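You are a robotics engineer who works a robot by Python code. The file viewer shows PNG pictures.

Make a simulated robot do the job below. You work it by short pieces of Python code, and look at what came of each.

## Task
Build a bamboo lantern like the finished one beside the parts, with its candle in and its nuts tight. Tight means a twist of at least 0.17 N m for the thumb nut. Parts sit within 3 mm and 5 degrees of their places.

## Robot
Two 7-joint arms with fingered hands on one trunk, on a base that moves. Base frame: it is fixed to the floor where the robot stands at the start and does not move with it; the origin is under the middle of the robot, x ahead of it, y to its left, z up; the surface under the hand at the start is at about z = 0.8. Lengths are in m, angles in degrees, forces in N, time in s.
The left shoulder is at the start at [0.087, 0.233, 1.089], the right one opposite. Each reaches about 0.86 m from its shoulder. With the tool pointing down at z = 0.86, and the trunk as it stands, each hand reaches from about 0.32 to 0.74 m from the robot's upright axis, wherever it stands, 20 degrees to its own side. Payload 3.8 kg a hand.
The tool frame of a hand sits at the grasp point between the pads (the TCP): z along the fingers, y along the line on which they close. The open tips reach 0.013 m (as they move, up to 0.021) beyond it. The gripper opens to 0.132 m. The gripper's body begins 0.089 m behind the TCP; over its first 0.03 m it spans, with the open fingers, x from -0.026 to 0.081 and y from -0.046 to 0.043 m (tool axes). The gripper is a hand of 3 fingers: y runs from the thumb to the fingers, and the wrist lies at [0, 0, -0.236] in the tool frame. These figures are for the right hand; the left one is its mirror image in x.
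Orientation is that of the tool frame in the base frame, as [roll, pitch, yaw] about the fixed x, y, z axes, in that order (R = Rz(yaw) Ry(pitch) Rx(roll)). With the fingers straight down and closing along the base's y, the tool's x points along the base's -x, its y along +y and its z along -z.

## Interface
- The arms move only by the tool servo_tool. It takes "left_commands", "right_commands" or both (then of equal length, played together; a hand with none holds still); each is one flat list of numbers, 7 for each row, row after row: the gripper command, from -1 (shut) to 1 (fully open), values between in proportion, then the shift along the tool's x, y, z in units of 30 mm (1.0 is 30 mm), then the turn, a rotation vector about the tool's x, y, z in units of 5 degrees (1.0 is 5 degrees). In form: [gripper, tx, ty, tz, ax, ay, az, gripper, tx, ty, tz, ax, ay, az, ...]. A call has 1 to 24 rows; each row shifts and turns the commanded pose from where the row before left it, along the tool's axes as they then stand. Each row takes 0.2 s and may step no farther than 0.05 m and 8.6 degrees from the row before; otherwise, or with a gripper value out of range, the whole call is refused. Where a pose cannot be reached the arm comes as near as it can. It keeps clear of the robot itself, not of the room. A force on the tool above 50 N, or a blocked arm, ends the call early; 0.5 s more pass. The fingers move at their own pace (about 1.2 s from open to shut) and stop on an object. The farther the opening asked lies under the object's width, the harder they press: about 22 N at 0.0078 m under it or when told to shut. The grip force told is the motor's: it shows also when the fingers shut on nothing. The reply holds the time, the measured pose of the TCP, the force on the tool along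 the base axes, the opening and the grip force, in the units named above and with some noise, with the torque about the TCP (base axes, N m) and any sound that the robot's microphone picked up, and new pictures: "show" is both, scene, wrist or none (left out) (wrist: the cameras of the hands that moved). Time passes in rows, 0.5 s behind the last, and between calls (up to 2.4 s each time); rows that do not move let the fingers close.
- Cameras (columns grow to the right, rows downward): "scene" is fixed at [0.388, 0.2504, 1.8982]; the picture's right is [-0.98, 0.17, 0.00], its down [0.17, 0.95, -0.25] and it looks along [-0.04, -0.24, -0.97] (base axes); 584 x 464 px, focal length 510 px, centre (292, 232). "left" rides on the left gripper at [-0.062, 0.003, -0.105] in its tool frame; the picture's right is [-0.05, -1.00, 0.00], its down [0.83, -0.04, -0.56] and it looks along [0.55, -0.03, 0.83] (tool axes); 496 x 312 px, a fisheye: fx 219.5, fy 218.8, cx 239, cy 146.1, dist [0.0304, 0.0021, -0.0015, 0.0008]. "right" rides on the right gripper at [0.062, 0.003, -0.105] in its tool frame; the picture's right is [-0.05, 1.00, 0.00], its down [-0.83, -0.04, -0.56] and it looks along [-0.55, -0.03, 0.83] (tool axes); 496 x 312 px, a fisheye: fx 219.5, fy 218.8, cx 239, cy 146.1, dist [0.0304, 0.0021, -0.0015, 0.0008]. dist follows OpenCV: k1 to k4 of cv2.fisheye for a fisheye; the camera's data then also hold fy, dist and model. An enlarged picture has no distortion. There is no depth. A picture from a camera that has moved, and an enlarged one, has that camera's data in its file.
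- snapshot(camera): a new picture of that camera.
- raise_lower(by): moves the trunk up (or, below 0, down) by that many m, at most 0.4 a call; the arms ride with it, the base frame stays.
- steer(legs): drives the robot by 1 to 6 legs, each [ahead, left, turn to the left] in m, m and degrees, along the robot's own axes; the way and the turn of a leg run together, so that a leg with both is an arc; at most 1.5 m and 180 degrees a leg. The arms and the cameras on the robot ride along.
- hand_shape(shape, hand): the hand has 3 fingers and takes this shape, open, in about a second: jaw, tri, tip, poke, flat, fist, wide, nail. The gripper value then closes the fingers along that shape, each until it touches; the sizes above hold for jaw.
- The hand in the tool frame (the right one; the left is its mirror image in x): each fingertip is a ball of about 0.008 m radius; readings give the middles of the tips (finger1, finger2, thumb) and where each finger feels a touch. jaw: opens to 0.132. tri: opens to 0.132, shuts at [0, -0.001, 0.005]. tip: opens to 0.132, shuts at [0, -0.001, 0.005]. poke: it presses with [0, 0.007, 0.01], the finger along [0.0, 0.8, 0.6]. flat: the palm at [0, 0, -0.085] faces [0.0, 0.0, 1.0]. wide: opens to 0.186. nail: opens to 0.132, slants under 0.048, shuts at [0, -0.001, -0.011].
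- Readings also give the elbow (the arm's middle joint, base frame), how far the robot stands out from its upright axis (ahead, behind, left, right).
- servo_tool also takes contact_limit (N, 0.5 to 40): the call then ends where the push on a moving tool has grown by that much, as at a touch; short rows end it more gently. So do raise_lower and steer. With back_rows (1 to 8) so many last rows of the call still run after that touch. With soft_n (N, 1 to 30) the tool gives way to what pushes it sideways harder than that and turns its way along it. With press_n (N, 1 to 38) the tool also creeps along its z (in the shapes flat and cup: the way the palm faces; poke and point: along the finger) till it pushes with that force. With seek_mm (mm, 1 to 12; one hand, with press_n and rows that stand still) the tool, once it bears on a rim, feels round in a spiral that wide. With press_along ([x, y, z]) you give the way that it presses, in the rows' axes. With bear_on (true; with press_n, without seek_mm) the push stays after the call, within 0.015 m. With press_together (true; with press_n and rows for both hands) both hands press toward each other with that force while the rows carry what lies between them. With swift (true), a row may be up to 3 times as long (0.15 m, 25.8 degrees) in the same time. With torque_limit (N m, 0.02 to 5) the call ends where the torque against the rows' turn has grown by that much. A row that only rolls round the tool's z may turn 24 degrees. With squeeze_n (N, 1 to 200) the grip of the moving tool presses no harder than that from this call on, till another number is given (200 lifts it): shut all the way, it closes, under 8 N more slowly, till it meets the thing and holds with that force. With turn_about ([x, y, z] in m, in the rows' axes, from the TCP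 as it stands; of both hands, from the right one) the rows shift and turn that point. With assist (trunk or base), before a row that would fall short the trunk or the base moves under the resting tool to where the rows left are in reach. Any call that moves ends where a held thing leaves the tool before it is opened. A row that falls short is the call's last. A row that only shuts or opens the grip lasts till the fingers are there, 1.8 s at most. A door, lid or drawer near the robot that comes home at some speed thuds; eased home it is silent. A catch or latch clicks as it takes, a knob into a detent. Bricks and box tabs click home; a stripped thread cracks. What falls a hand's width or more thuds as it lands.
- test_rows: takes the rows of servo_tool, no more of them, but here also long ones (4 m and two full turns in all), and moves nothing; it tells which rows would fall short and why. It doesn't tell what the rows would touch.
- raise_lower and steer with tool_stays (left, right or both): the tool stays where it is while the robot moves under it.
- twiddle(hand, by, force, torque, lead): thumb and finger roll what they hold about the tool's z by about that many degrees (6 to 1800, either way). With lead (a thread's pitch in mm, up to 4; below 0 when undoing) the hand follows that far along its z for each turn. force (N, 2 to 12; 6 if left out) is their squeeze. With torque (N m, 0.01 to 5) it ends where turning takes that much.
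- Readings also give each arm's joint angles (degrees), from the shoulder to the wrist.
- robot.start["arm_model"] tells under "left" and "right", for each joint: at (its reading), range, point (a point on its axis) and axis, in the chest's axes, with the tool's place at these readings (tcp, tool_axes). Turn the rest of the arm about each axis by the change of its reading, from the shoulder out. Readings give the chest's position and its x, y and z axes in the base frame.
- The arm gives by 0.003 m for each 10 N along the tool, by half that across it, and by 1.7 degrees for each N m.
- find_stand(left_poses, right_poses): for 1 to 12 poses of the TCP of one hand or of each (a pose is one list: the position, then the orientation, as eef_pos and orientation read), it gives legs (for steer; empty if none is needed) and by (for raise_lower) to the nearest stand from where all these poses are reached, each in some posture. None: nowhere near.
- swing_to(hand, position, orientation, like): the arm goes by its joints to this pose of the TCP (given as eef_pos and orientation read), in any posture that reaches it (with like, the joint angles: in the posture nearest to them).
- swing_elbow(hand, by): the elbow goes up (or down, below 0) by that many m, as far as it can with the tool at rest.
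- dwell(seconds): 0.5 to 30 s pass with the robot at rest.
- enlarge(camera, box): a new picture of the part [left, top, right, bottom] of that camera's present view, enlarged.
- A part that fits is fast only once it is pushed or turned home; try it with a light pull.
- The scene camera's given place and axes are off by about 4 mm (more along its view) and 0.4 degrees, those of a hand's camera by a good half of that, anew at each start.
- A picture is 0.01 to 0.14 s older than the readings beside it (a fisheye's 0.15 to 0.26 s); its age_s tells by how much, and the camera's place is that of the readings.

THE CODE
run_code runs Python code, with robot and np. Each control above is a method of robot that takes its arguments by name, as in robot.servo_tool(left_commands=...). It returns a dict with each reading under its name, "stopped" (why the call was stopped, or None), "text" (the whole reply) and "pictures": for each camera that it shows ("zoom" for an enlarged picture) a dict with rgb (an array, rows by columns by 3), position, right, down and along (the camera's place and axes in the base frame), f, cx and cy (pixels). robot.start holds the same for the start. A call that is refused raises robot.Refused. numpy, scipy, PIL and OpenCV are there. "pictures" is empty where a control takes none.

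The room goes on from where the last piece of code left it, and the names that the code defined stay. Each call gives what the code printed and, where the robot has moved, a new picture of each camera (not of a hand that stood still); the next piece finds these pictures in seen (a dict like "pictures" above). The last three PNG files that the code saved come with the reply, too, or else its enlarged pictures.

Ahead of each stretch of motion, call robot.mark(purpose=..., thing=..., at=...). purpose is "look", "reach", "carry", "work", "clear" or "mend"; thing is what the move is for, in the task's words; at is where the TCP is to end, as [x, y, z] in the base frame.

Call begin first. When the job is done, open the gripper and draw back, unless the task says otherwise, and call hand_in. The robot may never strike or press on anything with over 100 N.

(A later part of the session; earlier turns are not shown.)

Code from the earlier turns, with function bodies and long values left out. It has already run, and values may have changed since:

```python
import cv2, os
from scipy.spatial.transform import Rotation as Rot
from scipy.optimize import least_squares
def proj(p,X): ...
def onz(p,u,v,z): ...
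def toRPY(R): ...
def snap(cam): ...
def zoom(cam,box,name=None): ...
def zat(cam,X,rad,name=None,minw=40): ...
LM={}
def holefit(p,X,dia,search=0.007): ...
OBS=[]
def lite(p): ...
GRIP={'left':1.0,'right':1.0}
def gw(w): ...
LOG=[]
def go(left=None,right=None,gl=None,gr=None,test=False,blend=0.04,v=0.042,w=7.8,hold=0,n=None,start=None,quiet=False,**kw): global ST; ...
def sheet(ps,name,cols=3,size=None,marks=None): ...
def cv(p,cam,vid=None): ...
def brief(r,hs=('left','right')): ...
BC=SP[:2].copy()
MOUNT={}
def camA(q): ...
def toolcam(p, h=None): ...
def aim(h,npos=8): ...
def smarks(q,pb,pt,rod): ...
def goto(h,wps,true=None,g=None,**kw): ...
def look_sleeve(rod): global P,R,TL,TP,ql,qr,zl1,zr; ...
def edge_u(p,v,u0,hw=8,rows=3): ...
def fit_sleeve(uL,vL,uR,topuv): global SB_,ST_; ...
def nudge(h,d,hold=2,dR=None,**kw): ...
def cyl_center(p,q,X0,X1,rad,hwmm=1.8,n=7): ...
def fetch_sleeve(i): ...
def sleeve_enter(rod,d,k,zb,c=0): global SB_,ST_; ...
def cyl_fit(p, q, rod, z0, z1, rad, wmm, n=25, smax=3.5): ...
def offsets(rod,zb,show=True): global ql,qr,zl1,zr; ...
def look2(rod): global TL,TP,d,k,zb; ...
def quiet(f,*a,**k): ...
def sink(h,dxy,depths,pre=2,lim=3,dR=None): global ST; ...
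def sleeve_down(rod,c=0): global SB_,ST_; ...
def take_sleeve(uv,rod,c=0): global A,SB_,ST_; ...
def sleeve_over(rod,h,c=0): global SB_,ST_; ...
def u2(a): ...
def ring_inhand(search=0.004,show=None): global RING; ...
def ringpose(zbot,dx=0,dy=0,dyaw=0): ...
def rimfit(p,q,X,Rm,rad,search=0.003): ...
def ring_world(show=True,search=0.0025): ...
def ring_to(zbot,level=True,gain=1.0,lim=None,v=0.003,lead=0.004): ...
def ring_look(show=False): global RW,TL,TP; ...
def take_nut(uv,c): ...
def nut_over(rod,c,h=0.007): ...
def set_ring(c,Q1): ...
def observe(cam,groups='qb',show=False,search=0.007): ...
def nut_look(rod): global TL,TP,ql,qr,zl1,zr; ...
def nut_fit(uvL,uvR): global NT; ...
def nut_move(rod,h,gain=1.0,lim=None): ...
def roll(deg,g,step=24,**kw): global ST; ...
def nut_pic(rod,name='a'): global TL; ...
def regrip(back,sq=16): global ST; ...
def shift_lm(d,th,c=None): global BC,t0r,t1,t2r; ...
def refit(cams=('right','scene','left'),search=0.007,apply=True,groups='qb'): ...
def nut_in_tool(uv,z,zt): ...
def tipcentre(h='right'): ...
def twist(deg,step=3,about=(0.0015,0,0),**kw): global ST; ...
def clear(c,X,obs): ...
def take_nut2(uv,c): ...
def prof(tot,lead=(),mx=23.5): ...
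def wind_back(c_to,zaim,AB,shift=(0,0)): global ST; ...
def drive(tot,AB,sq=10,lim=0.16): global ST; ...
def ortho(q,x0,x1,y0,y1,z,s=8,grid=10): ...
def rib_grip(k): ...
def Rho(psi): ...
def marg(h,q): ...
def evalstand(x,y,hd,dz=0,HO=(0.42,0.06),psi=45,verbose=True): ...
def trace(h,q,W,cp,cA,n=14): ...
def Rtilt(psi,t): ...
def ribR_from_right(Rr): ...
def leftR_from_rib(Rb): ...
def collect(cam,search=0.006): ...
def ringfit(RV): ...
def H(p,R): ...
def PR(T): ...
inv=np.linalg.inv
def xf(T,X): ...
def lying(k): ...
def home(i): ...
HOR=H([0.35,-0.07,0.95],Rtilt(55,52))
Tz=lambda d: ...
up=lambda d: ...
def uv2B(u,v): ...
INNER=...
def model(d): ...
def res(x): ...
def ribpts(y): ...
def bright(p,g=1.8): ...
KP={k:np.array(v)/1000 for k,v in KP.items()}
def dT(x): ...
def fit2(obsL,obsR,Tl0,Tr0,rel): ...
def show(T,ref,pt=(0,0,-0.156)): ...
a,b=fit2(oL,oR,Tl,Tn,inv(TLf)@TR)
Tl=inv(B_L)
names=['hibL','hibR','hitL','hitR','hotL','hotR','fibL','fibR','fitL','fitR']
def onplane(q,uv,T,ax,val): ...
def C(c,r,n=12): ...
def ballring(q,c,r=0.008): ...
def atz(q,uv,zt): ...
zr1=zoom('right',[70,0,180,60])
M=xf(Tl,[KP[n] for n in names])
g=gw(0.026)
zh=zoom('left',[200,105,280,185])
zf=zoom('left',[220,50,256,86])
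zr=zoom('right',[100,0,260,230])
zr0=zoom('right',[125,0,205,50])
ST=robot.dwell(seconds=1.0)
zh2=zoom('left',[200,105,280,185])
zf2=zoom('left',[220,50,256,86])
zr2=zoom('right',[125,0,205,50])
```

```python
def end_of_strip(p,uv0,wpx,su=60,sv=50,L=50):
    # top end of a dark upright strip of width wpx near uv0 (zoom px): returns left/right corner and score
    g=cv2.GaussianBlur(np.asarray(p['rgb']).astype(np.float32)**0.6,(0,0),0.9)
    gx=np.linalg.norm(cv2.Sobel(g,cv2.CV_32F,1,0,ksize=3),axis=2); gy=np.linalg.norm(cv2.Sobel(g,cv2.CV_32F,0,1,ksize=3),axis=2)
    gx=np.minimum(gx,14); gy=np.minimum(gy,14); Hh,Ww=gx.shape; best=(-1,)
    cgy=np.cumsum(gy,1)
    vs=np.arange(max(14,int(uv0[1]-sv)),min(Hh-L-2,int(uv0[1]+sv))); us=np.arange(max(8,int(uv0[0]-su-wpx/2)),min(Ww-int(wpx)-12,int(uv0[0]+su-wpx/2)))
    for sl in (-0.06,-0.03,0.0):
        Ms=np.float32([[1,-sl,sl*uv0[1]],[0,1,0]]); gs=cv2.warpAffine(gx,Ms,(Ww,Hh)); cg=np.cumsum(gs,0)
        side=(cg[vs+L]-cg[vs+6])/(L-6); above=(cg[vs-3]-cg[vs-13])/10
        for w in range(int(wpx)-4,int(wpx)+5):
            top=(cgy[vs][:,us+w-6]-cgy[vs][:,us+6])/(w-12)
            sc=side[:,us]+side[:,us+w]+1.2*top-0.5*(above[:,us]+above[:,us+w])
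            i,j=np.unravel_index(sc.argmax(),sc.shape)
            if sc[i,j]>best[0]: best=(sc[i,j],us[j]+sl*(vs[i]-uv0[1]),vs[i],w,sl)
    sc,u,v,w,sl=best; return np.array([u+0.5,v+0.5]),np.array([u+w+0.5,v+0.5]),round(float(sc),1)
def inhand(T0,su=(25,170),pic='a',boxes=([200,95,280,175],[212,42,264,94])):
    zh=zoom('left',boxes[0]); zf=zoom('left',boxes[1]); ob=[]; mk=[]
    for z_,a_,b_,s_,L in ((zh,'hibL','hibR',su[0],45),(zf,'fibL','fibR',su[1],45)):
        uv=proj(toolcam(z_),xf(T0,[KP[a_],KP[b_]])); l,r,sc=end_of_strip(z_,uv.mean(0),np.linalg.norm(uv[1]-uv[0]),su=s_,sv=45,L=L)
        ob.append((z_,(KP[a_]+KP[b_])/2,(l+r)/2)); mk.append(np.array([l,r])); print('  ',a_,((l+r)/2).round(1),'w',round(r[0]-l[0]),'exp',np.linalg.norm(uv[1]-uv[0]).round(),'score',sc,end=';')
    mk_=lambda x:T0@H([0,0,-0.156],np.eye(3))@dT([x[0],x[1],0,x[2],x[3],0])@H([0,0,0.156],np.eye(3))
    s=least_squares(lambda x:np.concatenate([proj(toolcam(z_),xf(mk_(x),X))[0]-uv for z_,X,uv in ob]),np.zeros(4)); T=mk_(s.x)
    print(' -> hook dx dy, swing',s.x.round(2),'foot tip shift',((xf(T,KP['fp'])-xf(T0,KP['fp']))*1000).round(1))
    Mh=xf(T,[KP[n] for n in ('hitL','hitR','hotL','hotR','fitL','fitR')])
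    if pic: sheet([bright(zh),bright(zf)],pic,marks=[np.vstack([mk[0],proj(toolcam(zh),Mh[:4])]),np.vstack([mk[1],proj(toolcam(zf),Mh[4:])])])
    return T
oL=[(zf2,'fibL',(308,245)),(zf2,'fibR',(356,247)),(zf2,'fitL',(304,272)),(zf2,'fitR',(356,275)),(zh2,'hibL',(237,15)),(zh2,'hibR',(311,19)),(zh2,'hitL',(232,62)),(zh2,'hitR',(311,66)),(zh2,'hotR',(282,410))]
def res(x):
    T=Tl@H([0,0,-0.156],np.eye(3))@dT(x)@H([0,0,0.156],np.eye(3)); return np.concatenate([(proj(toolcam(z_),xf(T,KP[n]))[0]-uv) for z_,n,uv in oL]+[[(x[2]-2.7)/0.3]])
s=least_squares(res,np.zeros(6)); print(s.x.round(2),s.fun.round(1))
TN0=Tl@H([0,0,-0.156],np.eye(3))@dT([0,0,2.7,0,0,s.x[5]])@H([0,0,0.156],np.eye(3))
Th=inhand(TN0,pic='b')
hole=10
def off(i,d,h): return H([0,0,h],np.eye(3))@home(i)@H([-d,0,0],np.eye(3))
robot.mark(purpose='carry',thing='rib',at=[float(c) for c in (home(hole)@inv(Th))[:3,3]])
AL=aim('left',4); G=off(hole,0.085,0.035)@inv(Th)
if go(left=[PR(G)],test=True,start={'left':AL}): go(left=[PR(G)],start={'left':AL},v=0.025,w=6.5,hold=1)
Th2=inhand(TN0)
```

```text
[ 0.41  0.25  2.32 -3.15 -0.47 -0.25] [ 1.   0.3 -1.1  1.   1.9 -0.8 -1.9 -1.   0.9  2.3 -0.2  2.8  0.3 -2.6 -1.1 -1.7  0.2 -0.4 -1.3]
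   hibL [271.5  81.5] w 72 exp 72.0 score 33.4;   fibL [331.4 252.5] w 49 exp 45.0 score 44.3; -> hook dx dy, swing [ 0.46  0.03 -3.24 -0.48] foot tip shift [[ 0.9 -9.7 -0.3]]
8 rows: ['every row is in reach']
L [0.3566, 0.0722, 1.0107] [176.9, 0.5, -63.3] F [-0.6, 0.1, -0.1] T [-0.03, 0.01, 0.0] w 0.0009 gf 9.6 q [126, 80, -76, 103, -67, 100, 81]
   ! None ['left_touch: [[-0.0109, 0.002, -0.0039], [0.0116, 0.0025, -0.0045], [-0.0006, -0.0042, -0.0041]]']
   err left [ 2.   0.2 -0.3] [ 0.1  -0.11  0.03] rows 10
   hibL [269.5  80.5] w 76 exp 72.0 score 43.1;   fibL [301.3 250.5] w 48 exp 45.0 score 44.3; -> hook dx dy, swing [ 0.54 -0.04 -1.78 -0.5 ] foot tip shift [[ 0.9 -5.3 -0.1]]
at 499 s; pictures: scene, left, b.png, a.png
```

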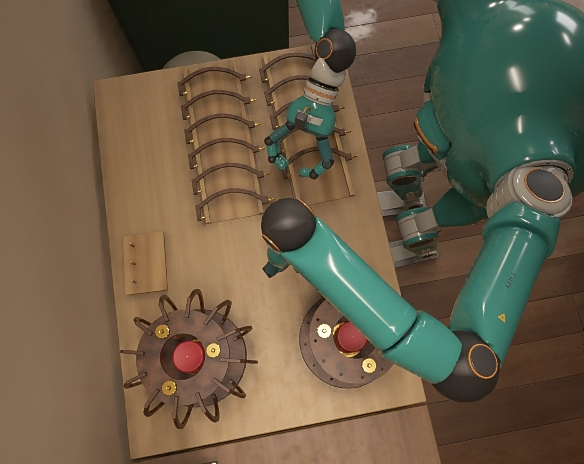

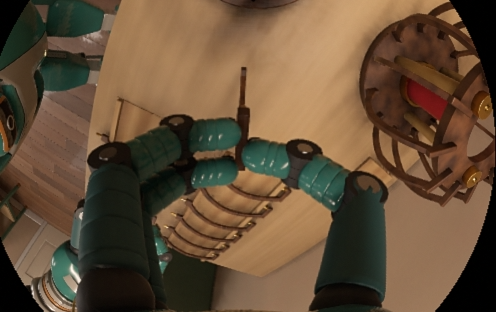

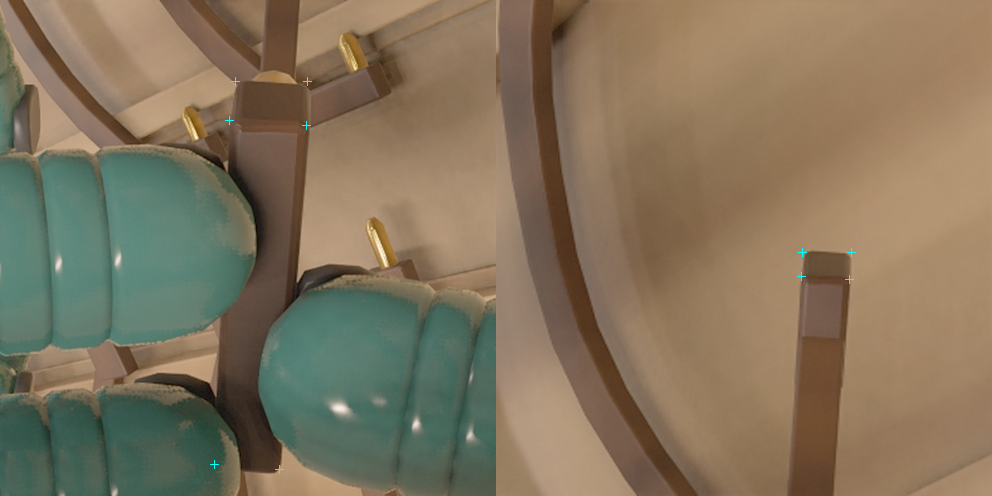

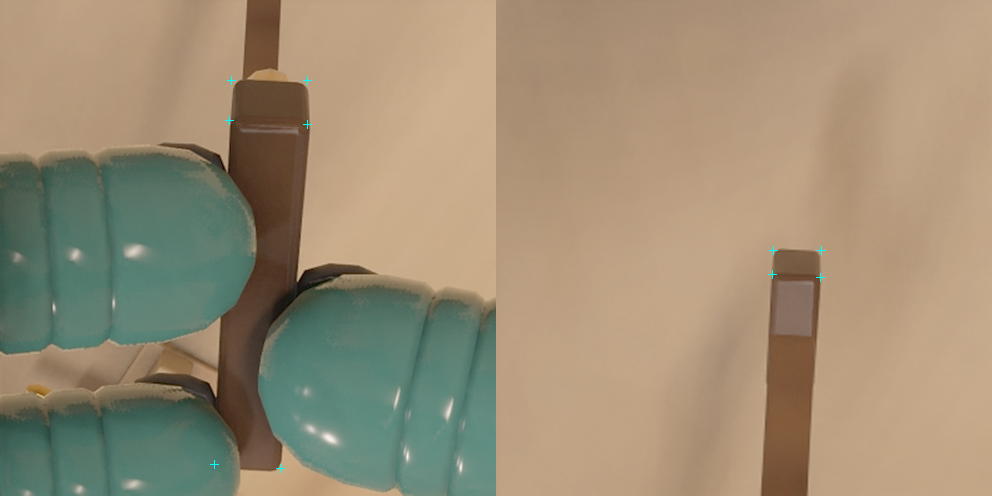

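```python
SIG=np.r_[[0.003]*3,np.radians([0.12]*3)]
def loc(h,groups='q',search=0.007,verbose=True):
    n0=len(OBS); quiet(observe,h,groups,False,search); O=OBS[n0:]; del OBS[n0:]
    p0=snap(h); q0=cv(p0,h); Ac=camA(q0)
    def camq(p,e):
        q=cv(p,h); Q=Rot.from_rotvec(e[3:]).as_matrix(); q['position']=q['position']+e[:3]
        for k in ('right','down','along'): q[k]=Q@q[k]
        return q
    def res(e):
        r=[]
        for o in O:
            q=camq(o[1],e); X=LM[o[2]]; r.append((proj(q,X)[0]-o[3:5])/q['f']*((X-q['position'])@q['along'])*1000/0.1)
        return np.r_[np.concatenate(r),e/np.r_[[0.003]*3,np.radians([0.12,0.12,0.5])]]
    s=least_squares(res,np.zeros(6),loss='soft_l1',f_scale=2,x_scale='jac'); e=s.x
    q=camq(p0,e); R=camA(q)@MOUNT[h][1].T; P=q['position']-R@MOUNT[h][0]
    if verbose: print('  loc',h,[o[2] for o in O],'rms %.2f'%(np.sqrt((s.fun[:-6]**2).mean())*0.1),'corr',(e*np.r_[[1000]*3,[57.3]*3]).round(2))
    return H(P,R),(lambda p:camq(p,e)),len(O)
def errs(i,T):
    f=xf(T,KP['fp'])[0]-LM['b%d'%i]; hh=xf(T,KP['hp'])[0]-LM['q%d'%((i+1)%12)]; Rb=home(i)[:3,:3]
    print('  foot tip - hole (inward,tang,down)',(Rb.T@f*1000).round(2),' hook tip - hole',(Rb.T@hh*1000).round(2)); return Rb.T@f,Rb.T@hh
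def seat(i):
    # rib pose with both pins on their holes
    Th_=home(i); d=(inv(Th_)@np.r_[LM['q%d'%((i+1)%12)],1])[:3]-[0.01415,0,-0.1522]
    return Th_@H([0,0,0],Rot.from_rotvec([d[1]/0.1522,-d[0]/0.1522,0]).as_matrix())
def off(i,d,h): return H([0,0,h],np.eye(3))@seat(i)@H([-d,0,0],np.eye(3))
errs(hole,seat(hole))
Th=Th2; AL=aim('left',4)
WL=[PR(off(hole,0.0,0.032)@inv(Th)),PR(off(hole,0,0.0235)@inv(Th))]
if go(left=WL,test=True,start={'left':AL}): go(left=WL,start={'left':AL},v=0.022,blend=0.008,hold=2)
TLt,cq,n=loc('left'); Tb=TLt@Th; errs(hole,Tb)
TRt,cqr,n=loc('right','b')
zr=zat('right',LM['b%d'%hole]+[0,0,0.012],0.022,minw=24); zr2=zat('right',LM['q%d'%(hole+1)]+[0,0,0.012],0.03,minw=24)
mk=np.vstack([xf(Tb,[KP['fp'],KP['hp'],KP['fibL'],KP['fobL']]),LM['b%d'%hole],LM['q%d'%(hole+1)]])
ps=[z_ for z_ in (zr,zr2) if z_ is not None]
sheet([bright(z_) for z_ in ps],'a',marks=[proj(cqr(z_),mk) for z_ in ps])
```

```text
foot tip - hole (inward,tang,down) [-0.02  0.04 15.1 ]  hook tip - hole [-0.01  0.02 10.41]
5 rows: ['every row is in reach']
L [0.3162, 0.146, 0.9992] [178.3, 0.4, -63.2] F [0.13, -0.08, -0.14] T [0.01, 0.02, 0.0] w 0.0006 gf 10.3 q [122, 94, -75, 112, -68, 99, 74]
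   ! None ['left_touch: [[-0.0115, 0.0019, -0.0037], [0.0121, 0.0029, -0.0038], [-0.0013, -0.0034, -0.0045]]']
   err left [ 0.3 -1.8 -0.3] [-0.04  0.04  0.12] rows 9
  loc left ['q0', 'q10', 'q11', 'q1', 'q2', 'q8', 'q9'] rms 0.08 corr [ 0.3  -0.59 -0.76  0.18  0.04 -0.02]
  foot tip - hole (inward,tang,down) [ 0.25  1.34 -7.6 ]  hook tip - hole [ -0.44   1.34 -12.34]
  loc right ['b0', 'b6', 'b7', 'b8', 'b9', 'b10', 'b11'] rms 0.04 corr [-0.07  0.68  0.8   0.09 -0.    0.01]
at 502 s; pictures: scene, left, a.png
```

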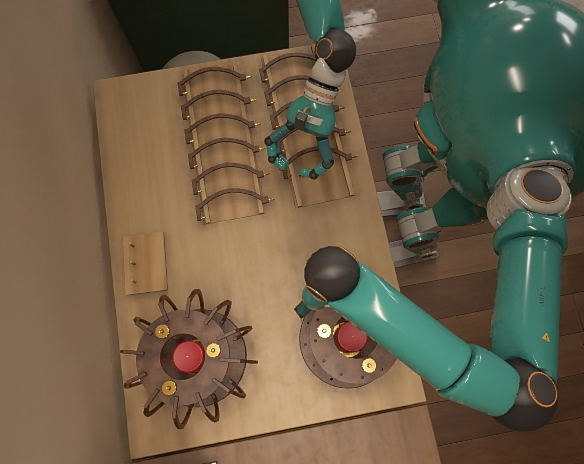

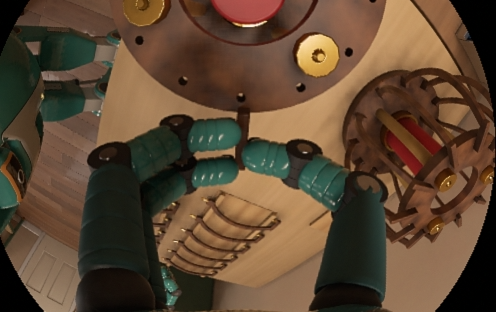

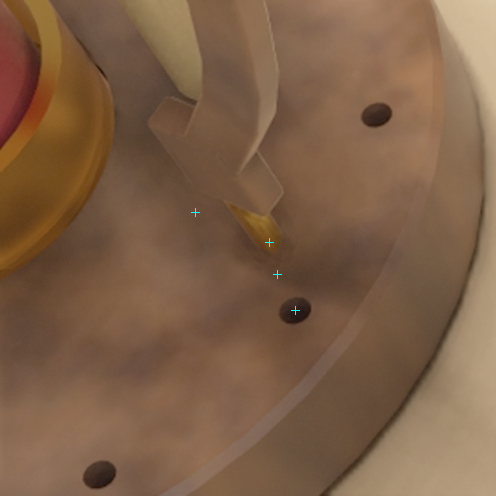

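```python
zr=zat('right',LM['b%d'%hole]+[0,0,0.018],0.018,minw=20); q=cqr(zr)
Mk=xf(Tb,np.vstack([ribpts(-3.05),ribpts(3.05)]))
zrb=zoom('right',[120,0,200,80]); zl=zoom('left',[215,85,275,145])
sheet([bright(zr,1.5),bright(zrb),bright(zl)],'a',marks=[proj(q,np.vstack([Mk,LM['b%d'%hole]])),proj(cqr(zrb),Mk),proj(toolcam(zl),xf(Th,np.vstack([ribpts(-3.05),ribpts(3.05)])))])
X=xf(Tb,KP['fp'])[0]; Rb=home(hole)[:3,:3]; print(proj(q,X),[ (proj(q,X+Rb[:,k]*0.001)-proj(q,X)).round(1) for k in range(3)])
```

```text
[[299.9605 300.2009]] [array([[-4.6, -1.9]]), array([[ 3.3, -4.3]]), array([[2.8, 4.1]])]
at 502 s; pictures: a.png
```

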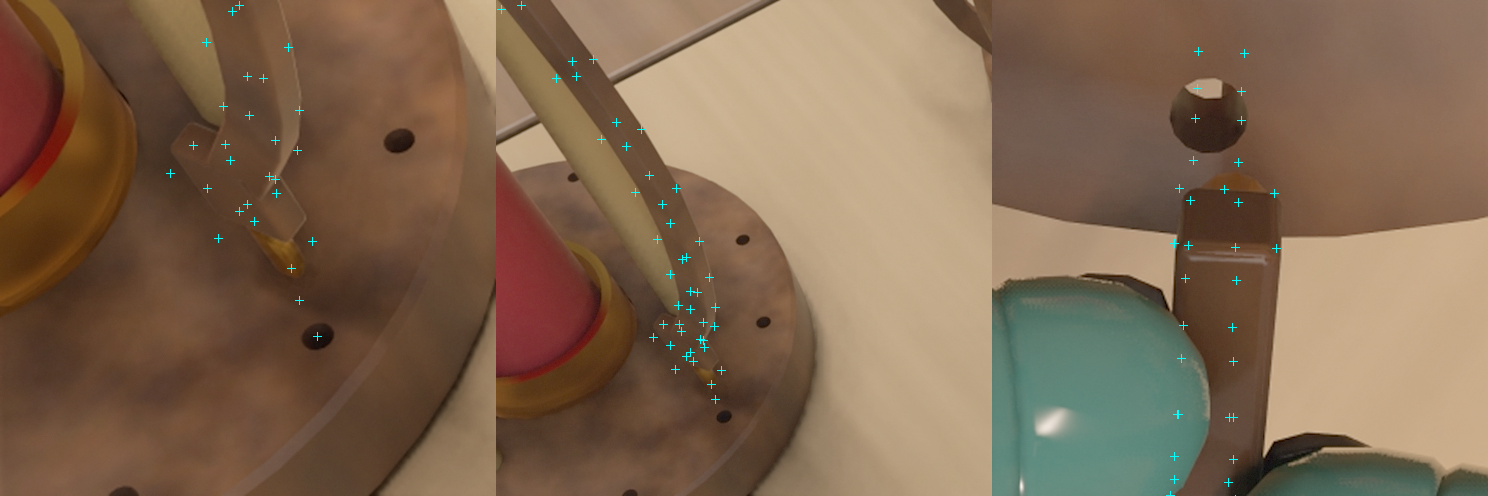

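```python
zl=zoom('left',[230,88,254,112]); zr=zat('right',LM['b%d'%hole]+[0,0,0.016],0.012,minw=16); q=cqr(zr)
pts=np.array([[a_,y_,b_] for y_ in (-3.05,3.05) for a_,b_ in INNER])/1000
sheet([bright(zl,2.2),bright(zr,1.5)],'a',marks=[proj(toolcam(zl),xf(Th,pts)),proj(q,np.vstack([xf(Tb,[KP[n] for n in ('fp','fibL','fobL','fitL')]),LM['b%d'%hole]]))])
print(proj(toolcam(zl),xf(Th,pts)).round(0).tolist()[:6], pts[:6]*1000)
print(proj(q,X),[ (proj(q,X+Rb[:,k]*0.001)-proj(q,X)).round(1) for k in range(3)])
```

```text
[[238.0, 31.0], [231.0, 165.0], [227.0, 235.0], [222.0, 322.0], [217.0, 405.0], [212.0, 489.0]] [[ -1.85   -3.05  -14.   ]
 [-14.725  -3.05  -28.   ]
 [-20.475  -3.05  -37.375]
 [-26.35   -3.05  -50.5  ]
 [-30.85   -3.05  -63.625]
 [-33.975  -3.05  -78.25 ]]
[[285.1605 285.9009]] [array([[-4.6, -1.9]]), array([[ 3.3, -4.3]]), array([[2.8, 4.1]])]
at 502 s; pictures: a.png
```

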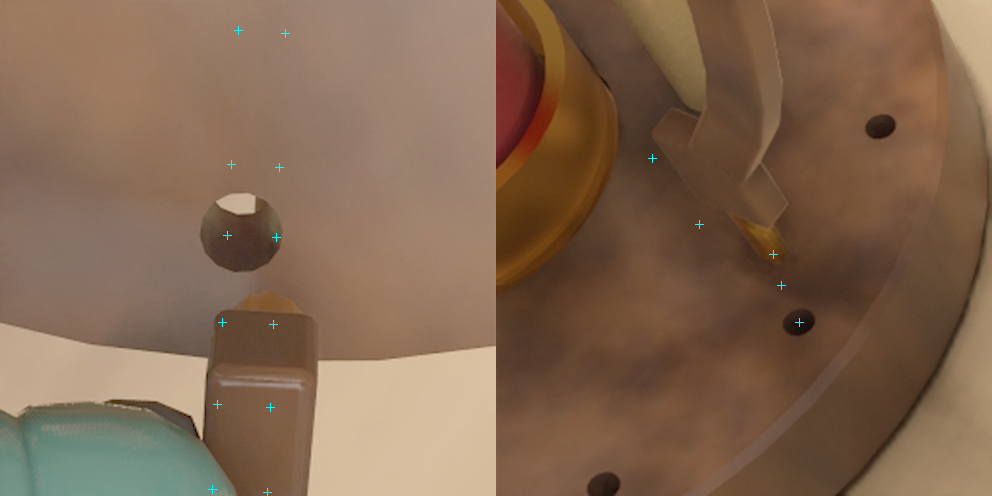

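```python
def loc(h,groups='q',search=0.007,verbose=True,tilt=0.12,O=None):
    if O is None:
        n0=len(OBS); quiet(observe,h,groups,False,search); O=OBS[n0:]; del OBS[n0:]
    loc.O=O
    p0=snap(h)
    def camq(p,e):
        q=cv(p,h); Q=Rot.from_rotvec(e[3:]).as_matrix(); q['position']=q['position']+e[:3]
        for k in ('right','down','along'): q[k]=Q@q[k]
        return q
    def res(e):
        r=[]
        for o in O:
            q=camq(o[1],e); X=LM[o[2]]; r.append((proj(q,X)[0]-o[3:5])/q['f']*((X-q['position'])@q['along'])*1000/0.1)
        return np.r_[np.concatenate(r),e/np.r_[[0.005]*3,np.radians([tilt,tilt,0.5])]]
    s=least_squares(res,np.zeros(6),loss='soft_l1',f_scale=2,x_scale='jac'); e=s.x
    q=camq(p0,e); R=camA(q)@MOUNT[h][1].T; P=q['position']-R@MOUNT[h][0]
    if verbose: print('  loc',h,[o[2] for o in O],'rms %.2f'%(np.sqrt((s.fun[:-6]**2).mean())*0.1),'corr',(e*np.r_[[1000]*3,[57.3]*3]).round(2))
    return H(P,R),(lambda p:camq(p,e)),len(O)
Th3=Th@H([0,0,-0.1585],np.eye(3))@dT([0,0,0,-1.5,0,0])@H([0,0,0.1585],np.eye(3))
for tl in (0.12,0.5,3):
    T_,cq_,n=loc('left',tilt=tl); errs(hole,T_@Th3); print('   pix',proj(q,xf(T_@Th3,[KP['fp'],KP['fitL']])).round(0).tolist())
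print(ST['left_orientation'],toRPY(TLt[:3,:3]))
```

```text
loc left ['q0', 'q10', 'q11', 'q1', 'q2', 'q8', 'q9'] rms 0.10 corr [ 0.31 -0.64 -0.77  0.21  0.05 -0.02]
  foot tip - hole (inward,tang,down) [ 0.32  5.89 -7.62]  hook tip - hole [ -0.44   1.77 -12.31]
   pix [[300.0, 266.0], [170.0, 142.0]]
  loc left ['q0', 'q10', 'q11', 'q1', 'q2', 'q8', 'q9'] rms 0.06 corr [ 0.62 -1.38 -0.77  0.52  0.18 -0.02]
  foot tip - hole (inward,tang,down) [ 1.13  5.93 -7.27]  hook tip - hole [ -0.56   1.76 -12.04]
   pix [[297.0, 266.0], [168.0, 142.0]]
  loc left ['q0', 'q10', 'q11', 'q1', 'q2', 'q8', 'q9'] rms 0.07 corr [ 0.77 -1.68 -0.8   0.65  0.25 -0.02]
  foot tip - hole (inward,tang,down) [ 1.51  5.93 -7.08]  hook tip - hole [ -0.59   1.76 -11.88]
   pix [[296.0, 266.0], [167.0, 142.0]]
[178.3, 0.4, -63.2] [178.3404   0.6678 -63.2056]
at 502 s; pictures: 3350_zoom.png, 3352_zoom.png, 3355_zoom.png
```

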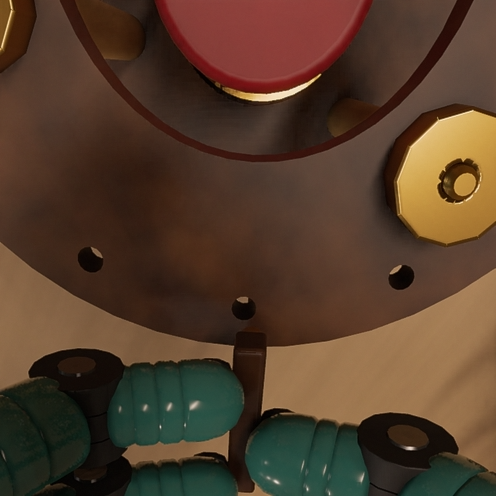

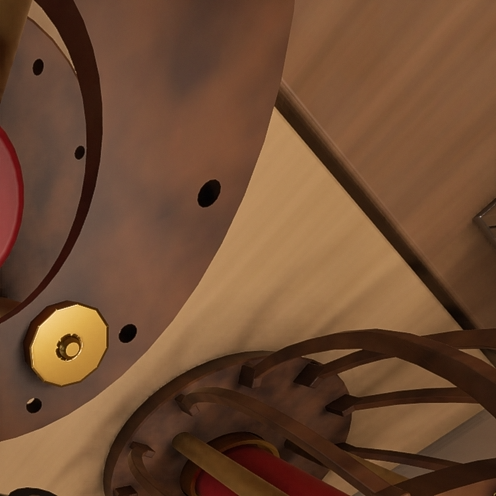

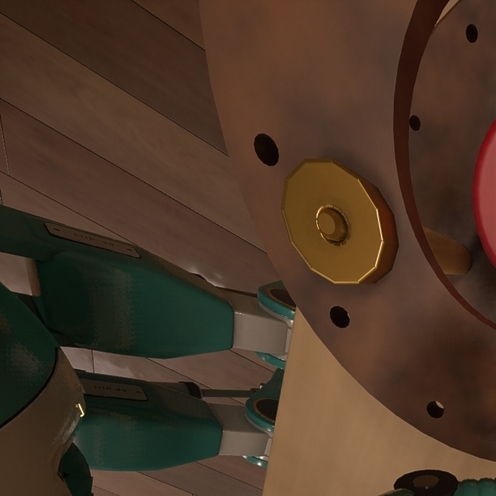

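```python
for tl in (0.12,3):
    T_,cq_,n=loc('left','qb',tilt=tl,search=0.005); errs(hole,T_@Th3); print('   pix',proj(q,xf(T_@Th3,[KP['fp'],KP['fitL']])).round(0).tolist())
for o in loc.O: print(o[2],((onz(cq_(o[1]),o[3],o[4],LM[o[2]][2])-LM[o[2]])[:2]*1000).round(2))
zrb=zoom('right',[115,0,175,60]); Mk=xf(T_@Th3,np.vstack([ribpts(-3.05),ribpts(3.05)]))
sheet([bright(zr,1.5),bright(zrb)],'a',marks=[proj(q,Mk),proj(cqr(zrb),Mk)])
```

```text
loc left ['q0', 'q10', 'q11', 'q1', 'q2', 'q8', 'q9'] rms 0.08 corr [ 0.29 -0.61 -0.75  0.19  0.04 -0.02]
  foot tip - hole (inward,tang,down) [ 0.26  5.89 -7.66]  hook tip - hole [ -0.44   1.77 -12.35]
   pix [[300.0, 266.0], [170.0, 142.0]]
  loc left ['q0', 'q10', 'q11', 'q1', 'q2', 'q8', 'q9'] rms 0.08 corr [ 0.77 -1.71 -0.8   0.67  0.25 -0.02]
  foot tip - hole (inward,tang,down) [ 1.53  5.94 -7.07]  hook tip - hole [ -0.6    1.75 -11.88]
   pix [[296.0, 266.0], [167.0, 142.0]]
q0 [-0.02  0.03]
q10 [-0.03 -0.05]
q11 [ 0.12 -0.14]
q1 [-0.16 -0.08]
q2 [0.02 0.04]
q8 [-0.    0.03]
q9 [0.08 0.08]
at 502 s; pictures: a.png
```

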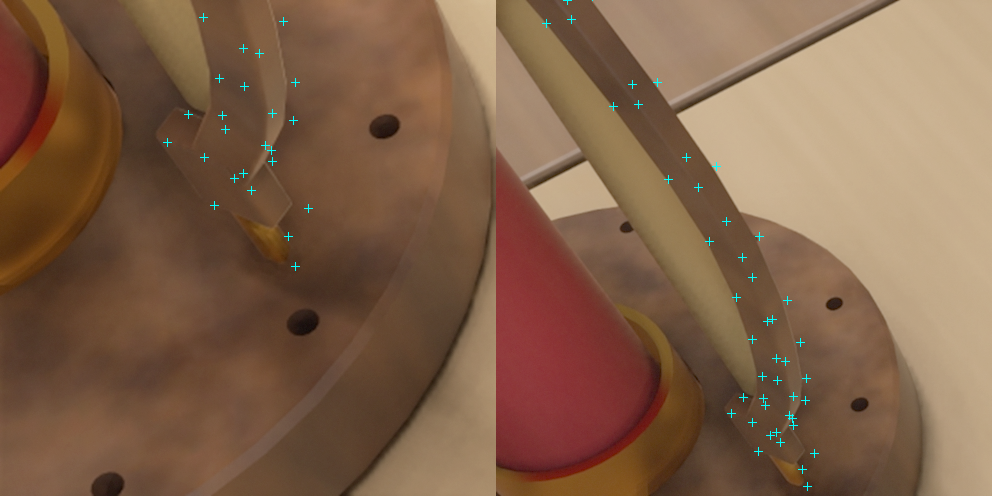

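```python
def visible(q,n):
    X=LM[n]; o=q['position']; uv=proj(q,X)[0]
    if not (6<uv[0]<490 and 5<uv[1]<300) or np.hypot(uv[0]-239,uv[1]-146)>245: return False
    if n[0]=='b' and o[2]>0.98:
        rr=[np.hypot(*((o+(X-o)*(z_-o[2])/(X[2]-o[2]))[:2]-BC)) for z_ in (0.9746,0.9646)]
        if not (max(rr)<0.038 or min(rr)>0.0835): return False
        if min(np.hypot(*((o+(X-o)*(z_-o[2])/(X[2]-o[2]))[:2]-BC)) for z_ in (0.93,0.89,0.85))<0.029: return False
    return True
def observe2(h,groups='qb',search=0.004,skip=()):
    q=cv(snap(h),h); O=[]
    for n in LM:
        if n[0] not in groups or n in skip or not visible(q,n): continue
        try: p=zat(h,LM[n],0.010,minw=14)
        except robot.Refused: continue
        if p is None: continue
        f=holefit(p,LM[n],0.0059,search)
        if f is not None and 0.8<f[1]<1.2: O.append((0,lite(p),n,*f[0]))
    return O
O=observe2('left')
for tl in (0.12,3):
    T_,cq_,n=loc('left',tilt=tl,O=O); errs(hole,T_@Th3); print('   pix',proj(q,xf(T_@Th3,[KP['fp'],KP['fitL']])).round(0).tolist())
for o in loc.O: print(o[2],((onz(cq_(o[1]),o[3],o[4],LM[o[2]][2])-LM[o[2]])[:2]*1000).round(2))
sheet([bright(zr,1.5)],'a',marks=[proj(q,xf(T_@Th3,np.vstack([ribpts(-3.05),ribpts(3.05)])))])
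```

```text
loc left ['q0', 'q1', 'q9', 'q10', 'q11'] rms 0.09 corr [ 0.28 -0.37 -0.84  0.09  0.01 -0.04]
  foot tip - hole (inward,tang,down) [-0.03  5.86 -7.69]  hook tip - hole [ -0.44   1.81 -12.36]
   pix [[301.0, 267.0], [171.0, 142.0]]
  loc left ['q0', 'q1', 'q9', 'q10', 'q11'] rms 0.02 corr [ 1.31 -2.93 -0.38  1.21  0.48 -0.02]
  foot tip - hole (inward,tang,down) [ 2.97  6.08 -6.91]  hook tip - hole [ -0.76   1.77 -11.82]
   pix [[290.0, 263.0], [162.0, 140.0]]
q0 [-0.02 -0.01]
q1 [-0.    0.01]
q9 [0.01 0.04]
q10 [-0.   -0.06]
q11 [0.01 0.02]
at 502 s; pictures: a.png
```

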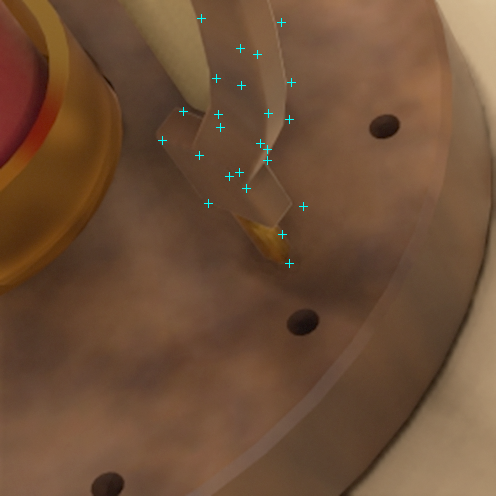

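```python
def vis2(q,n):
    X=LM[n]; o=q['position']
    if n[0]=='b' and o[2]>0.98:
        rr=[np.hypot(*((o+(X-o)*(z_-o[2])/(X[2]-o[2]))[:2]-BC)) for z_ in (0.9746,0.9646)]
        if not (max(rr)<0.039 or min(rr)>0.0825): return False
    return True
def observe3(h,boxes,search=0.004,skip=(),pic=None):
    best={}; ps=[];mk=[]
    for bx in boxes:
        p=zoom(h,bx); q=cv(p,h); m=[]
        for n in LM:
            if n[0] not in 'qb' or n in skip or not vis2(q,n): continue
            f=holefit(p,LM[n],0.0059,search)
            if f is not None and 0.8<f[1]<1.2:
                m.append(f[0])
                if n not in best or best[n][1]['f']<p['f']: best[n]=(0,lite(p),n,*f[0])
        ps.append(bright(p)); mk.append(np.array(m) if m else None)
    if pic: sheet(ps,pic,marks=mk)
    return list(best.values())
LB=[[100,0,240,10],[240,0,380,10],[110,20,220,110],[270,20,380,110],[200,70,290,110]]
O=observe3('left',LB,pic='a')
for tl in (0.12,3):
    T_,cq_,n=loc('left',tilt=tl,O=O); errs(hole,T_@Th3); print('   pix',proj(q,xf(T_@Th3,[KP['fp'],KP['fitL']])).round(0).tolist())
for o in loc.O: print(o[2],((onz(cq_(o[1]),o[3],o[4],LM[o[2]][2])-LM[o[2]])[:2]*1000).round(2),end='; ')
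```

```text
loc left ['b6', 'q8', 'q9', 'b2', 'q1', 'q10', 'q0', 'q11'] rms 0.09 corr [ 0.28 -0.42 -0.77  0.1   0.03 -0.01]
  foot tip - hole (inward,tang,down) [ 0.04  5.83 -7.73]  hook tip - hole [ -0.44   1.79 -12.4 ]
   pix [[300.0, 267.0], [171.0, 142.0]]
  loc left ['b6', 'q8', 'q9', 'b2', 'q1', 'q10', 'q0', 'q11'] rms 0.09 corr [ 0.28 -0.44 -0.78  0.11  0.03 -0.01]
  foot tip - hole (inward,tang,down) [ 0.04  5.83 -7.72]  hook tip - hole [ -0.44   1.79 -12.39]
   pix [[300.0, 267.0], [171.0, 142.0]]
b6 [0.06 0.04]; q8 [0.08 0.07]; q9 [0.   0.11]; b2 [-0.1  -0.01]; q1 [-0.14  0.02]; q10 [-0.12 -0.18]; q0 [ 0.15 -0.01]; q11 [ 0.07 -0.11];
at 502 s; pictures: a.png
```

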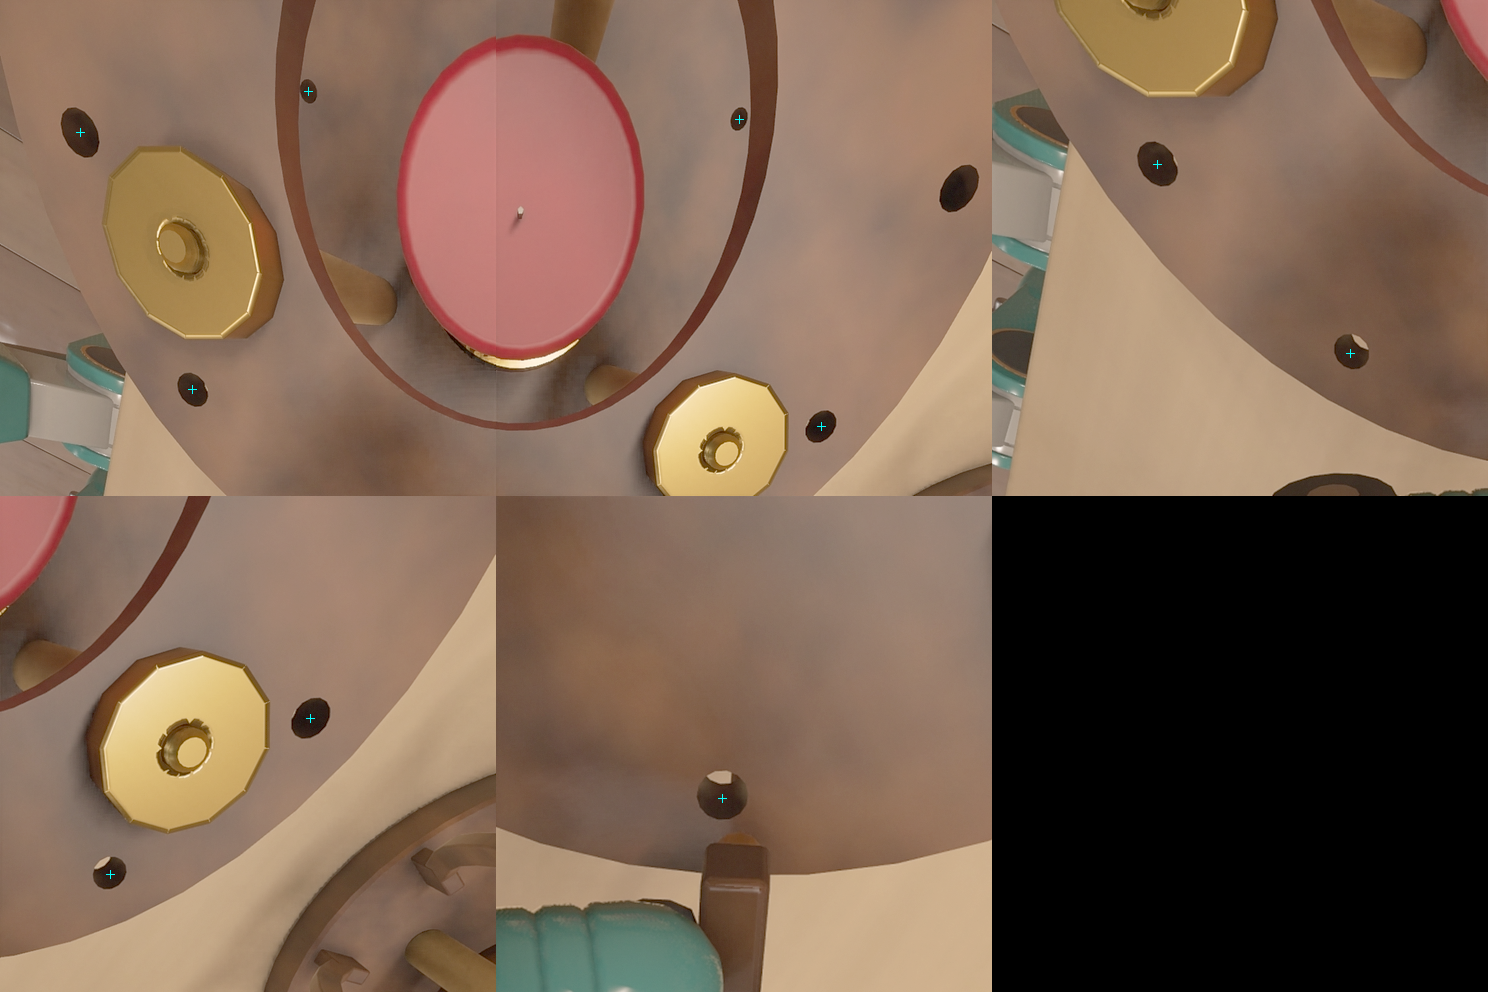

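```python
piv=lambda x:H([0,0,-0.1585],np.eye(3))@dT(x)@H([0,0,0.1585],np.eye(3))
Th4=Th3@piv([0,0,0,0,1.0,0]); errs(hole,T_@Th4); print(proj(q,xf(T_@Th4,[KP['fp'],KP['fitL']])).round(0).tolist())
def servo_to(Ttrue,Ttarget,h='left',A=None):
    A=H(*aim(h,4)) if A is None else A
    R=Ttarget[:3,:3]@Ttrue[:3,:3].T@A[:3,:3]; return A,H(A[:3,3]+Ttarget[:3,3]-Ttrue[:3,3],R)
A,G=servo_to(T_,off(hole,0,0.0195)@inv(Th4))
go(left=[PR(G)],start={'left':PR(A)},n=4,hold=2)
O=observe3('left',LB); T_,cq_,n=loc('left',O=O); errs(hole,T_@Th4)
TRt,cqr,n=loc('right','b')
zl=zoom('left',[230,93,254,117]); zr=zat('right',LM['b%d'%hole]+[0,0,0.012],0.012,minw=16); q=cqr(zr)
sheet([bright(zl,2.2),bright(zr,1.5)],'a',marks=[proj(toolcam(zl),xf(Th4,pts)),proj(q,np.vstack([xf(T_@Th4,[KP[n] for n in ('fp','fibL','fobL','fitL')]),LM['b%d'%hole]]))])
print(proj(q,xf(T_@Th4,[KP['fp'],KP['fitL']])).round(0).tolist())
```

```text
foot tip - hole (inward,tang,down) [ 3.07  5.82 -7.75]  hook tip - hole [ -0.15   1.78 -12.64]
[[286.0, 261.0], [158.0, 137.0]]
L [0.3144, 0.1472, 0.9961] [176.9, -0.6, -63.3] F [0.53, -0.27, 0.0] T [-0.04, -0.01, 0.03] w 0.0006 gf 9.3 q [121, 95, -75, 112, -66, 98, 74]
   ! None ['left_touch: [[-0.0108, 0.0019, -0.0031], [0.0123, 0.002, -0.0036], [-0.0013, -0.004, -0.0035]]']
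   err left [ 0.1 -0.1 -0.2] [0.14 0.07 0.14] rows 6
  loc left ['b6', 'q8', 'q9', 'b2', 'q1', 'q10', 'q0', 'q11'] rms 0.08 corr [ 0.67 -0.51 -0.9   0.05  0.11 -0.01]
  foot tip - hole (inward,tang,down) [ 0.43  0.32 -4.82]  hook tip - hole [-0.    0.29 -9.54]
  loc right ['b0', 'b6', 'b7', 'b8', 'b9', 'b11'] rms 0.05 corr [-0.19  0.69  0.79  0.09 -0.    0.01]
[[277.0, 289.0], [149.0, 165.0]]
at 503 s; pictures: scene, left, a.png
```

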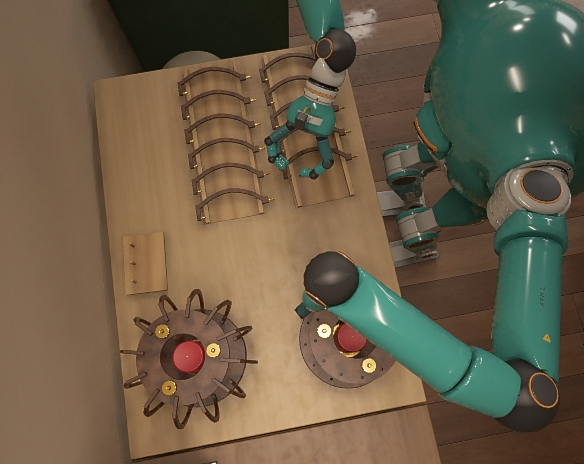

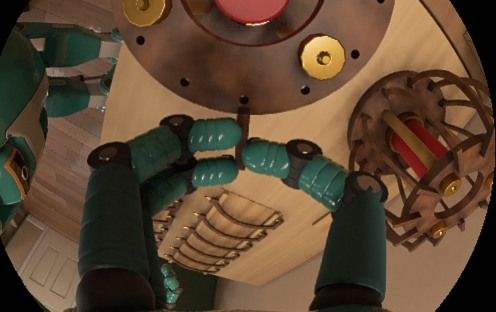

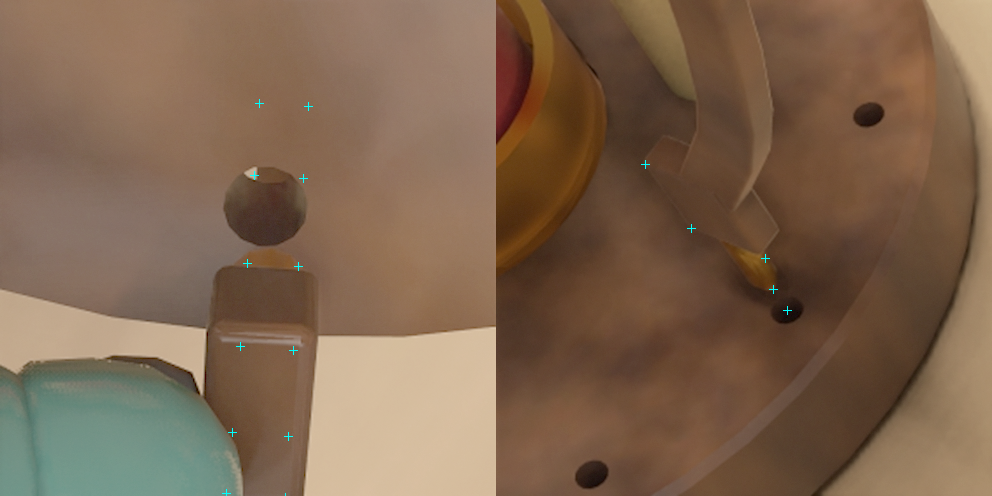

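```python
d=home(hole)[:3,:3]@[-0.3,-0.3,0]
ok=sink('left',d[:2],[2,4,6.5,9,12,15,17.5,19.5,21,22.5],pre=0,lim=4)
O=observe3('left',LB); T_,cq_,n=loc('left',O=O); errs(hole,T_@Th4)
zl=zoom('left',[215,90,275,150]); zr=zat('right',LM['b%d'%hole]+[0,0,0.012],0.012,minw=16); q=cqr(zr)
sheet([bright(zl,2),bright(zr,1.5)],'a',marks=[proj(toolcam(zl),xf(Th4,[KP['hibL'],KP['hibR']])),proj(q,xf(seat(hole),[KP[n] for n in ('fibL','fobL','fitL')]))])
```

```text
aim [0.3144 0.1474 0.9963]
L [0.3141, 0.1468, 0.978] [177.0, -0.6, -63.2] F [-0.2, 0.0, -0.5] T [-0.03, -0.01, 0.01] w 0.0002 gf 9.9 q [119, 96, -75, 113, -68, 96, 74]
   ! stopped in row 9 (left hand): the force on the tool changed by as much as was asked; the commanded pose now lies on the row's line, as far along as the tool got ['left_touch: [[-0.0104, 0.0017, -0.0041], [0.0113, 0.0018, -0.0036], [-0.0006, -0.0053, -0.0045]]', "stopped in row 9 (left hand): the force on the tool changed by as much as was asked; the commanded pose now lies on the row's line, as far along as the tool got"]
  loc left ['b6', 'q9', 'b2', 'q1', 'q10', 'q0'] rms 0.01 corr [0.94 0.01 0.23 0.05 0.11 0.05]
  foot tip - hole (inward,tang,down) [ 0.36  0.07 13.92]  hook tip - hole [-0.02  0.05  9.2 ]
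at 505 s; pictures: scene, left, a.png
```

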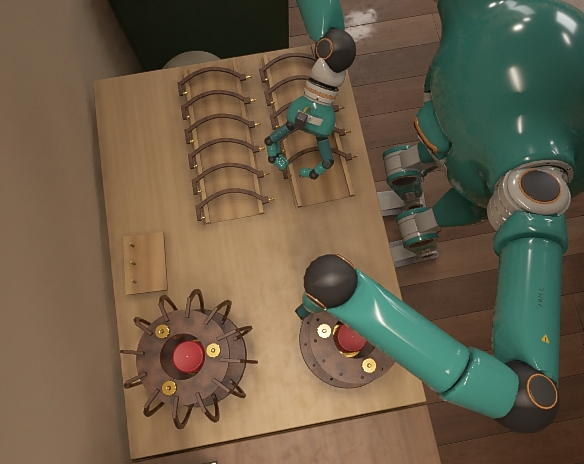

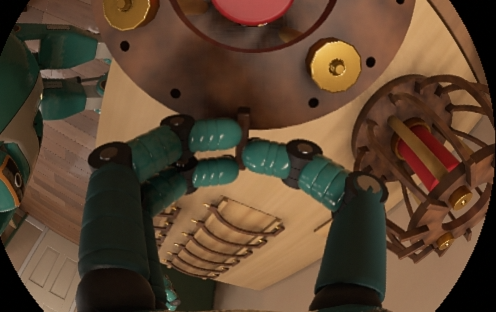

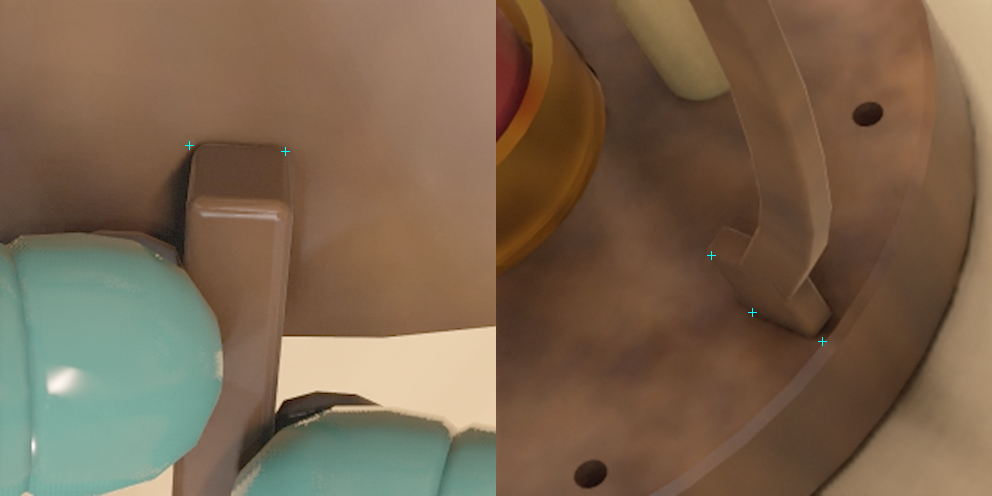

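```python
robot.mark(purpose='work',thing='rib',at=[float(c) for c in ST['left_eef_pos']])
ST=robot.servo_tool(left_commands=[-1,0,0,0,0,0,0]*4,press_n=8); LOG.append(ST['text']); brief(ST,['left']); print(ST['left_fingertips'])
O=observe3('left',LB); T_,cq_,n=loc('left',O=O); errs(hole,T_@Th4)
zl2=zoom('left',[215,90,275,150]); zr2=zat('right',LM['b%d'%hole]+[0,0,0.012],0.012,minw=16); q=cqr(zr2)
sheet([bright(zl2,2),bright(zr2,1.5),bright(zr,1.5)],'a',marks=[proj(cq_(zl2),xf(seat(hole),[KP['hibL'],KP['hibR']])),proj(q,xf(seat(hole),[KP[n] for n in ('fibL','fobL','fitL')])),proj(q,xf(seat(hole),[KP[n] for n in ('fibL','fobL','fitL')]))])
```

```text
L [0.3145, 0.1469, 0.9769] [177.1, -0.7, -63.2] F [-0.3, 0.63, 6.6] T [0.02, -0.02, -0.02] w 0.0008 gf 10.6 q [118, 96, -75, 113, -68, 95, 74]
   ! None ['left_touch: [[-0.0114, 0.0016, -0.0041], [0.0121, 0.0023, -0.0038], [0.0003, -0.0057, -0.0038]]']
[[-0.0124, 0.0065, -0.0111], [0.012, 0.0076, -0.0112], [0.0003, -0.0115, -0.0117]]
  loc left ['b6', 'q9', 'q10', 'q0', 'q1'] rms 0.01 corr [ 0.24 -1.47 -1.23 -0.02  0.04 -0.07]
  foot tip - hole (inward,tang,down) [ 0.01  0.39 14.38]  hook tip - hole [-0.1  -0.04  9.69]
at 506 s; pictures: scene, a.png
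```

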